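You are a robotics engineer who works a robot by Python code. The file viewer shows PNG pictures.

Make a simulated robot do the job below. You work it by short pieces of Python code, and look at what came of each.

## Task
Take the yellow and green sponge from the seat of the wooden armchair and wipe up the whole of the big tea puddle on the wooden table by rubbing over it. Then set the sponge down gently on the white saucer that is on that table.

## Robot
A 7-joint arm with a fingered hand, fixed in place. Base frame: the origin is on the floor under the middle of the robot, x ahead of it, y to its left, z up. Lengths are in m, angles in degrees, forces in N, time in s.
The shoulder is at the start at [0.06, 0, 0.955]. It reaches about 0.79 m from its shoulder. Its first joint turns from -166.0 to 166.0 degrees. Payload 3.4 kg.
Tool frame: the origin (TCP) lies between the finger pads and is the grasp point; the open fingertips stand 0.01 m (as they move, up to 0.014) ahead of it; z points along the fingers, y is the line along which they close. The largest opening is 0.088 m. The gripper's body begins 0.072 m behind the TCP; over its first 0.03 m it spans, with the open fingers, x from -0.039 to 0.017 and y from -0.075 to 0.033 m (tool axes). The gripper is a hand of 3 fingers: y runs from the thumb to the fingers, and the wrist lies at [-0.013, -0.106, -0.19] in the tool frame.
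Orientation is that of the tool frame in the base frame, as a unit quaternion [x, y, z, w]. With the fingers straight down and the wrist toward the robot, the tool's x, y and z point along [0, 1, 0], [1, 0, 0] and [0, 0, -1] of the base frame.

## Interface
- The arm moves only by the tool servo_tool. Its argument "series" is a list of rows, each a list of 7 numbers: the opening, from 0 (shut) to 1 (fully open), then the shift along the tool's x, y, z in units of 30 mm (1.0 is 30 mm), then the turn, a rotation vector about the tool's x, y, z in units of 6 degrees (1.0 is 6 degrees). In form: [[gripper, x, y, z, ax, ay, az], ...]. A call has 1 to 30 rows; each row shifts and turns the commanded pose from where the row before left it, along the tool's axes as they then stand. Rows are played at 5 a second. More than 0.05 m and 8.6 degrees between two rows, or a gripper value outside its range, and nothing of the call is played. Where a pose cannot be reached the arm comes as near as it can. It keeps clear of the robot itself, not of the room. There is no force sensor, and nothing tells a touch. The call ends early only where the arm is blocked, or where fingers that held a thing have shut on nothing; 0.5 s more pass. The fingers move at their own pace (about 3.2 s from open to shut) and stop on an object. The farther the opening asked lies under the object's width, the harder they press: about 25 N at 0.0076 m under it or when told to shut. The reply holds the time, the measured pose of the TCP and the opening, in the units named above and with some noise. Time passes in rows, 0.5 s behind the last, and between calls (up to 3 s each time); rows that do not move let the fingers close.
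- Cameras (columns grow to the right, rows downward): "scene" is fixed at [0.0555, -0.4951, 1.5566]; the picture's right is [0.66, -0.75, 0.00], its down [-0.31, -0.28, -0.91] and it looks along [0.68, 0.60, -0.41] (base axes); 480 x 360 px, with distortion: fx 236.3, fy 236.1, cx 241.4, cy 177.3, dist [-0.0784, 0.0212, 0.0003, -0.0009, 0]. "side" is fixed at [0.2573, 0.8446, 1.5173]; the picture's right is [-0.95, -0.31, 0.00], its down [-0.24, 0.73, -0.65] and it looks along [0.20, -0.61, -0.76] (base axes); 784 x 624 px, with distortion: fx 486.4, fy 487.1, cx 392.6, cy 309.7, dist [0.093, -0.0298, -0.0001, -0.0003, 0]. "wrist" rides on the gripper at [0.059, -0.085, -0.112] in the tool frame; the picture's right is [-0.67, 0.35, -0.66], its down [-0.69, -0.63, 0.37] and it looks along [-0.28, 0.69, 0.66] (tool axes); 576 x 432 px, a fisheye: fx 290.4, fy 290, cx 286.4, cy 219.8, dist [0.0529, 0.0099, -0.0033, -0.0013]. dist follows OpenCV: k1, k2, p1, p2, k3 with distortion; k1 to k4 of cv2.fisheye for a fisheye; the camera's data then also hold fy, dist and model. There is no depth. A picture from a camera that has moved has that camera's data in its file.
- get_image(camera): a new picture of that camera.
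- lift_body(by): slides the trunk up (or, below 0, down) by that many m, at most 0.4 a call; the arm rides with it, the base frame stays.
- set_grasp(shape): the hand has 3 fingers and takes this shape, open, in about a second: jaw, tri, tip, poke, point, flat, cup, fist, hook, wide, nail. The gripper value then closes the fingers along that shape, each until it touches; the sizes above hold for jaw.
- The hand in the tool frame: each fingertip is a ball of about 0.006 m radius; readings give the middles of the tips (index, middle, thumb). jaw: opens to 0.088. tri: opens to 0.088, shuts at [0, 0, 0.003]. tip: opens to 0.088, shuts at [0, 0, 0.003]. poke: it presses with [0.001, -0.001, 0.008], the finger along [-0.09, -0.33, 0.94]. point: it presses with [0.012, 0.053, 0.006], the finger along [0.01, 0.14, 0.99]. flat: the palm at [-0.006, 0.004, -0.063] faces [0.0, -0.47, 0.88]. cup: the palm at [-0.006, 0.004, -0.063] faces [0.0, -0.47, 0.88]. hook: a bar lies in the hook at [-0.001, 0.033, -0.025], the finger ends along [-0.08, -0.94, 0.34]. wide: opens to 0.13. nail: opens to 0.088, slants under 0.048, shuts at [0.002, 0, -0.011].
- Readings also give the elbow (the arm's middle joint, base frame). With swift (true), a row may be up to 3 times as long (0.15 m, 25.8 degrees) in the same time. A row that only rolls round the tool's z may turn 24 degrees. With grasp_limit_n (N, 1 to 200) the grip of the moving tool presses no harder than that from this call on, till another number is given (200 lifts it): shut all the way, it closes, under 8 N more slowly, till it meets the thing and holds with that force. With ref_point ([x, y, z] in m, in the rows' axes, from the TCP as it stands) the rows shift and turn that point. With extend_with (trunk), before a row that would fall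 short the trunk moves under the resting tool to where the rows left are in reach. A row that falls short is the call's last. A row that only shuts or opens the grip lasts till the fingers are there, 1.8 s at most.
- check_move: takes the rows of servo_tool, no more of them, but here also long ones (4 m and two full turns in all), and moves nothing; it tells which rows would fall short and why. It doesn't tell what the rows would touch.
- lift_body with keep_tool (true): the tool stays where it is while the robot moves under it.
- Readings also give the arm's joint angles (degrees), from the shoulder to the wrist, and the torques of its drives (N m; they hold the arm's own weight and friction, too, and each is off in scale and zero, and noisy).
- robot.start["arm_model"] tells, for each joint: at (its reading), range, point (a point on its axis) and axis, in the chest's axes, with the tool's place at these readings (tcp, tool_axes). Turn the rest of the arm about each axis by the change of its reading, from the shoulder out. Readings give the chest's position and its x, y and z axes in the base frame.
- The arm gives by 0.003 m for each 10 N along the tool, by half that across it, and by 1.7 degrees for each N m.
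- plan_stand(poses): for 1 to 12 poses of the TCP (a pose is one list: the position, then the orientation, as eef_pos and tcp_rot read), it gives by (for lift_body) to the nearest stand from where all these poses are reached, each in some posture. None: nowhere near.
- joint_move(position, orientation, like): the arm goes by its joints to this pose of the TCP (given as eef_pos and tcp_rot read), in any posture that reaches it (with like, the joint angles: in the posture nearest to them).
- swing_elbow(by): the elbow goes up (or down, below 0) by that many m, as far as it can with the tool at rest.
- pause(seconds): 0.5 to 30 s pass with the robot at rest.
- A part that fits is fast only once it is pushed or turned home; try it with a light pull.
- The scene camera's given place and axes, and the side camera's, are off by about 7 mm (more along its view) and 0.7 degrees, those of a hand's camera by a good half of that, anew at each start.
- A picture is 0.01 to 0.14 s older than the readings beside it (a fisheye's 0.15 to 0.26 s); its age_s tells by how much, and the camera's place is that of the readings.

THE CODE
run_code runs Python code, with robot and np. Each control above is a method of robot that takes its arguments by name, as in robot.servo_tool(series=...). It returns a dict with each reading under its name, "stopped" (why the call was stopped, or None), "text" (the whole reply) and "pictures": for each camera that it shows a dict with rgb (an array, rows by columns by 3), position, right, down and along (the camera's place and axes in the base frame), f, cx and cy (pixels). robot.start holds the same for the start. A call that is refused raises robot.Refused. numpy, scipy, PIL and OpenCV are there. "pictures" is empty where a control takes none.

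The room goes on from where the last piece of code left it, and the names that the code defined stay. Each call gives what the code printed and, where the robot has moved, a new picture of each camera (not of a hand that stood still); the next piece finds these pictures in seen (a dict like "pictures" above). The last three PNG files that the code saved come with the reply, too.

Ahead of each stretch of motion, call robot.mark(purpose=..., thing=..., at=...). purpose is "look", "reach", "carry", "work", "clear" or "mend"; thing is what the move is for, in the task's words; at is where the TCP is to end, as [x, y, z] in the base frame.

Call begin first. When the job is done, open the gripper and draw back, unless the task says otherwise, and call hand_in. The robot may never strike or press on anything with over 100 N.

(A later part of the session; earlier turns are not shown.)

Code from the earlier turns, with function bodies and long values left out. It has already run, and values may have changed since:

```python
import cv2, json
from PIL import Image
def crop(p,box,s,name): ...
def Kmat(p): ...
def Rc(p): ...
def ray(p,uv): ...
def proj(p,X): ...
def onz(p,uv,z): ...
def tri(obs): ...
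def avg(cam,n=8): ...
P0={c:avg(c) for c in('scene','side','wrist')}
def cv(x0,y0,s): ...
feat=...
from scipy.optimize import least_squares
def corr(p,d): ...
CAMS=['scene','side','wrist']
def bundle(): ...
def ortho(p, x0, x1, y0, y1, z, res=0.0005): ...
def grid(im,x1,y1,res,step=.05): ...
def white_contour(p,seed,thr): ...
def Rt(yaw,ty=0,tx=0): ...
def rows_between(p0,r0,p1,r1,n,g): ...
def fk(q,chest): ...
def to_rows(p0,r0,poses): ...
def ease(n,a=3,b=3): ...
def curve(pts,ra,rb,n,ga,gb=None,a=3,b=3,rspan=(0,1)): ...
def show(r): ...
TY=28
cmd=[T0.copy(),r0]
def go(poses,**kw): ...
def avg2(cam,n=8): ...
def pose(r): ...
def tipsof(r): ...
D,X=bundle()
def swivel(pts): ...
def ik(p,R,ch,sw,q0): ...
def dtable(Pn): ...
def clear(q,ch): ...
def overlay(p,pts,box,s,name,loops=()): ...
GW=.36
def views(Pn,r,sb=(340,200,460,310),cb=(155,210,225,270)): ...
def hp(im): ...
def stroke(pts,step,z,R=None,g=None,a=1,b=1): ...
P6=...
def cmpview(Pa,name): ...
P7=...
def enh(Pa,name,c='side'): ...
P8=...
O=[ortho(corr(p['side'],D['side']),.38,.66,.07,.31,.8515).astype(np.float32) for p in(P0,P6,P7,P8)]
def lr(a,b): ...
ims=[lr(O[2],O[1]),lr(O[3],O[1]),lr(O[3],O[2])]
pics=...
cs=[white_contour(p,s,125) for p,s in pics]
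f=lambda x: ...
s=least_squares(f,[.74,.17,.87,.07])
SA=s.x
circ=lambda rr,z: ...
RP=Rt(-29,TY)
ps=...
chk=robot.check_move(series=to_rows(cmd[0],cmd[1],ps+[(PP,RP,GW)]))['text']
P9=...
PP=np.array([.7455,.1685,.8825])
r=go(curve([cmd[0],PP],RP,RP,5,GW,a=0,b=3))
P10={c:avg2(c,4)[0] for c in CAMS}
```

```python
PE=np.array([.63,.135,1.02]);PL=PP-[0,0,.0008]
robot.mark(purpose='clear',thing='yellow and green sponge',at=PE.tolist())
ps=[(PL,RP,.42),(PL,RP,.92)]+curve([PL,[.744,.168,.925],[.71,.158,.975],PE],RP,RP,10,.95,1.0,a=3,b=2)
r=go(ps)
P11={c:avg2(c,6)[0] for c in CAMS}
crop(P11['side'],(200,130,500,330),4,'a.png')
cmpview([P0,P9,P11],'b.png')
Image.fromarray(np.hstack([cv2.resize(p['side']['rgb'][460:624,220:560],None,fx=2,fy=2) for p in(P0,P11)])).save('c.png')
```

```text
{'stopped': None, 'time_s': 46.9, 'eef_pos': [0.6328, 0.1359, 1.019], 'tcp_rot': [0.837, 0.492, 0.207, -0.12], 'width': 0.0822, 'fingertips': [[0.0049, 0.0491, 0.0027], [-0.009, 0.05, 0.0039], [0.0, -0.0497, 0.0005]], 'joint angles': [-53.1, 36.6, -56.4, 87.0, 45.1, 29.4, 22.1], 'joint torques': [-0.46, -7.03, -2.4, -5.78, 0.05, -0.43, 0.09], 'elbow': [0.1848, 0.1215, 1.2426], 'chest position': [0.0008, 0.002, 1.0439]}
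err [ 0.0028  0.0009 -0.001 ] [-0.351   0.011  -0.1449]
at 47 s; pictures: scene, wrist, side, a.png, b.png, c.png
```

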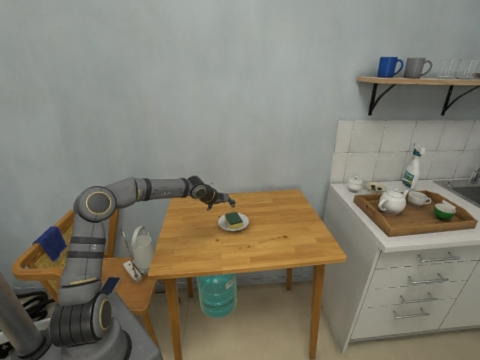

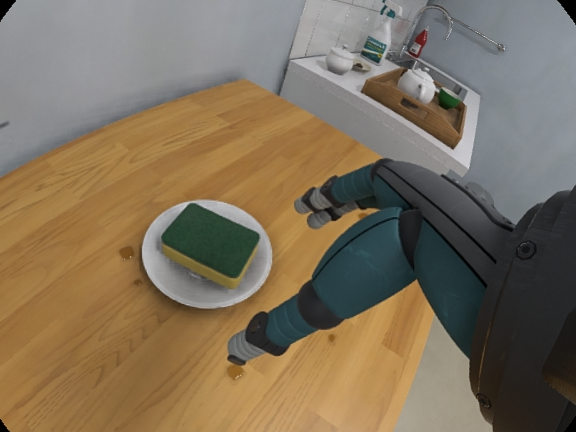

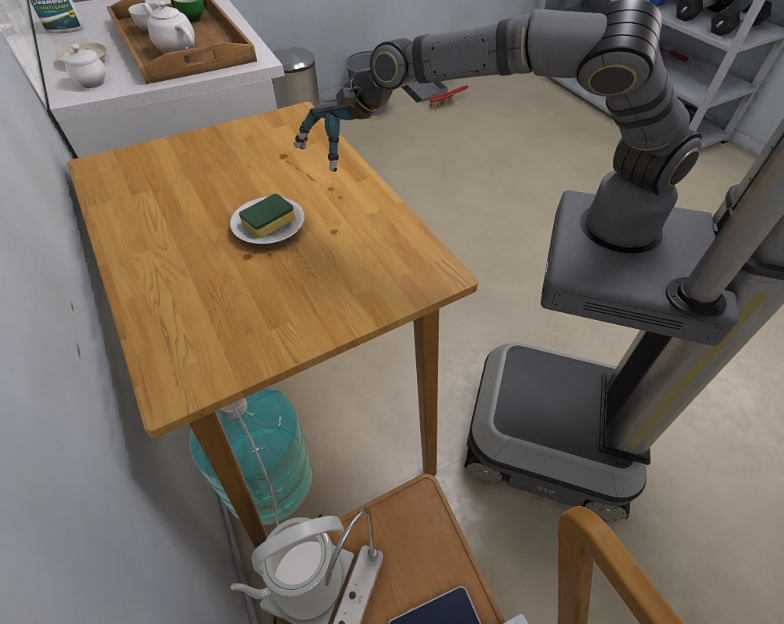

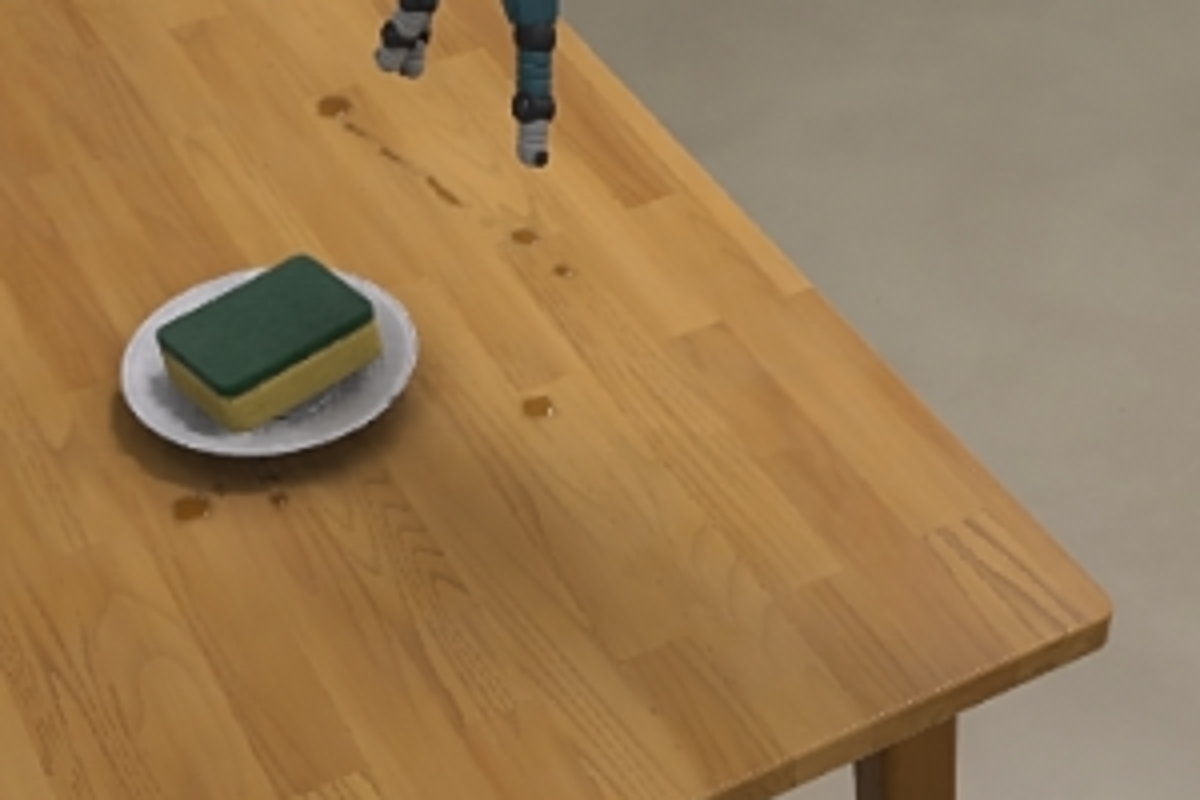

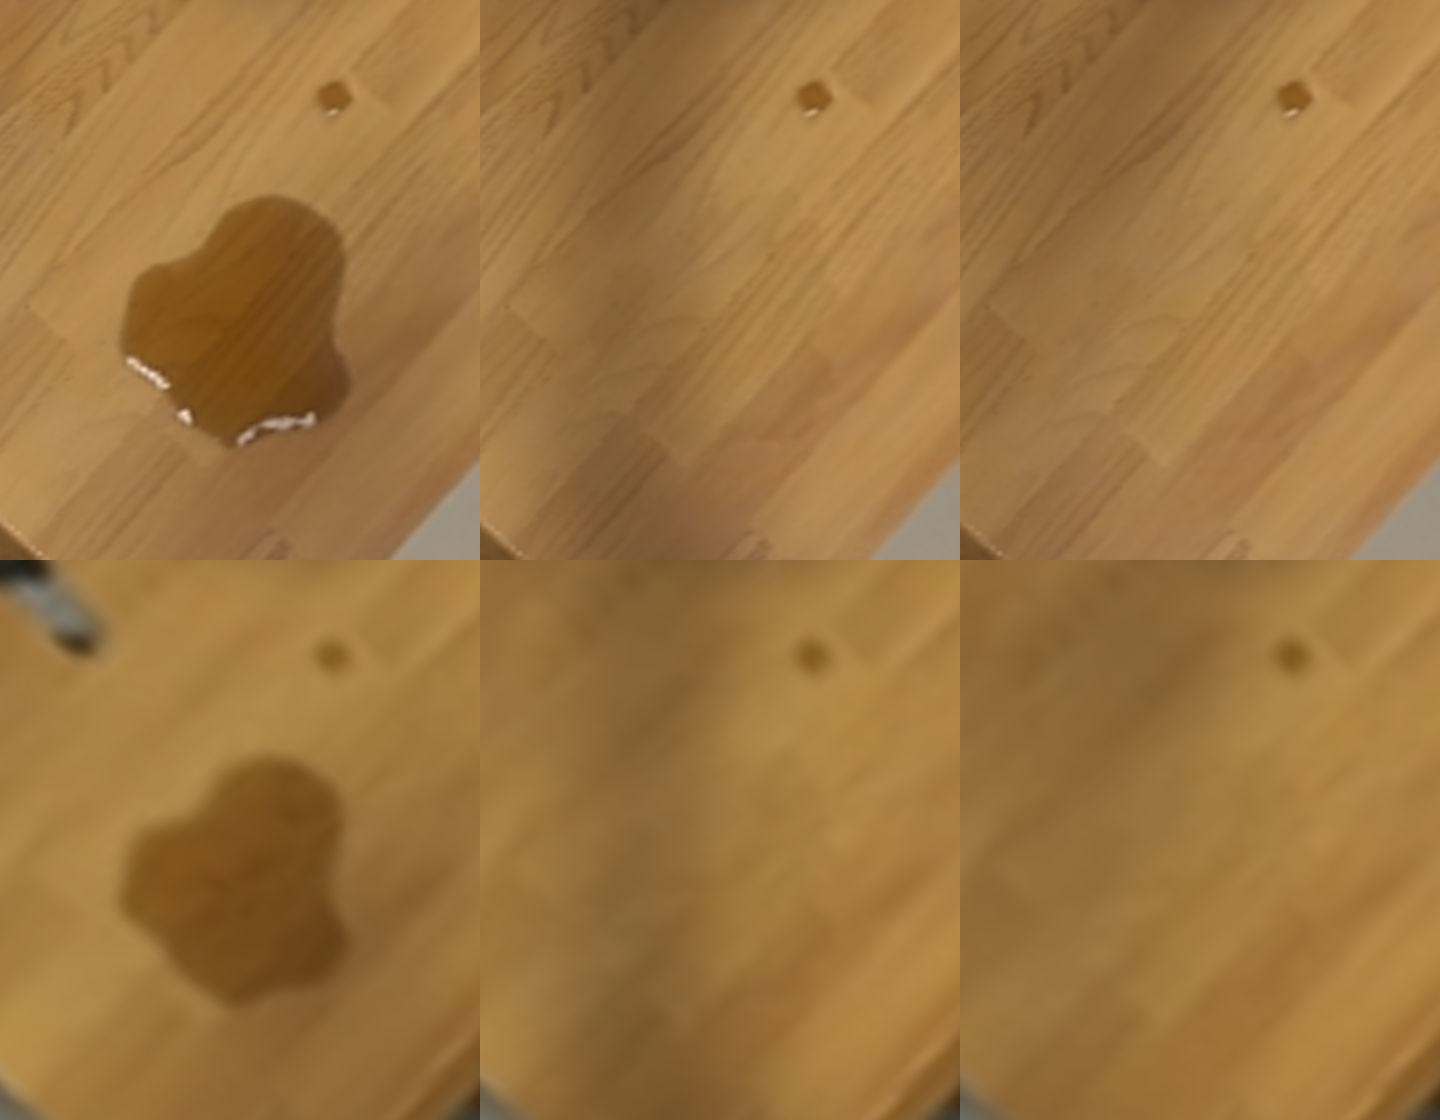

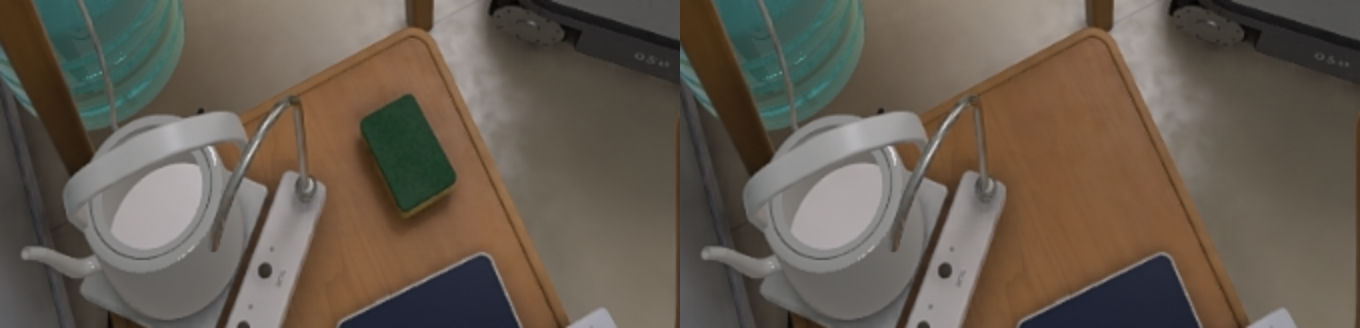

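Request:
hand_in()

```text
Handed in.
```

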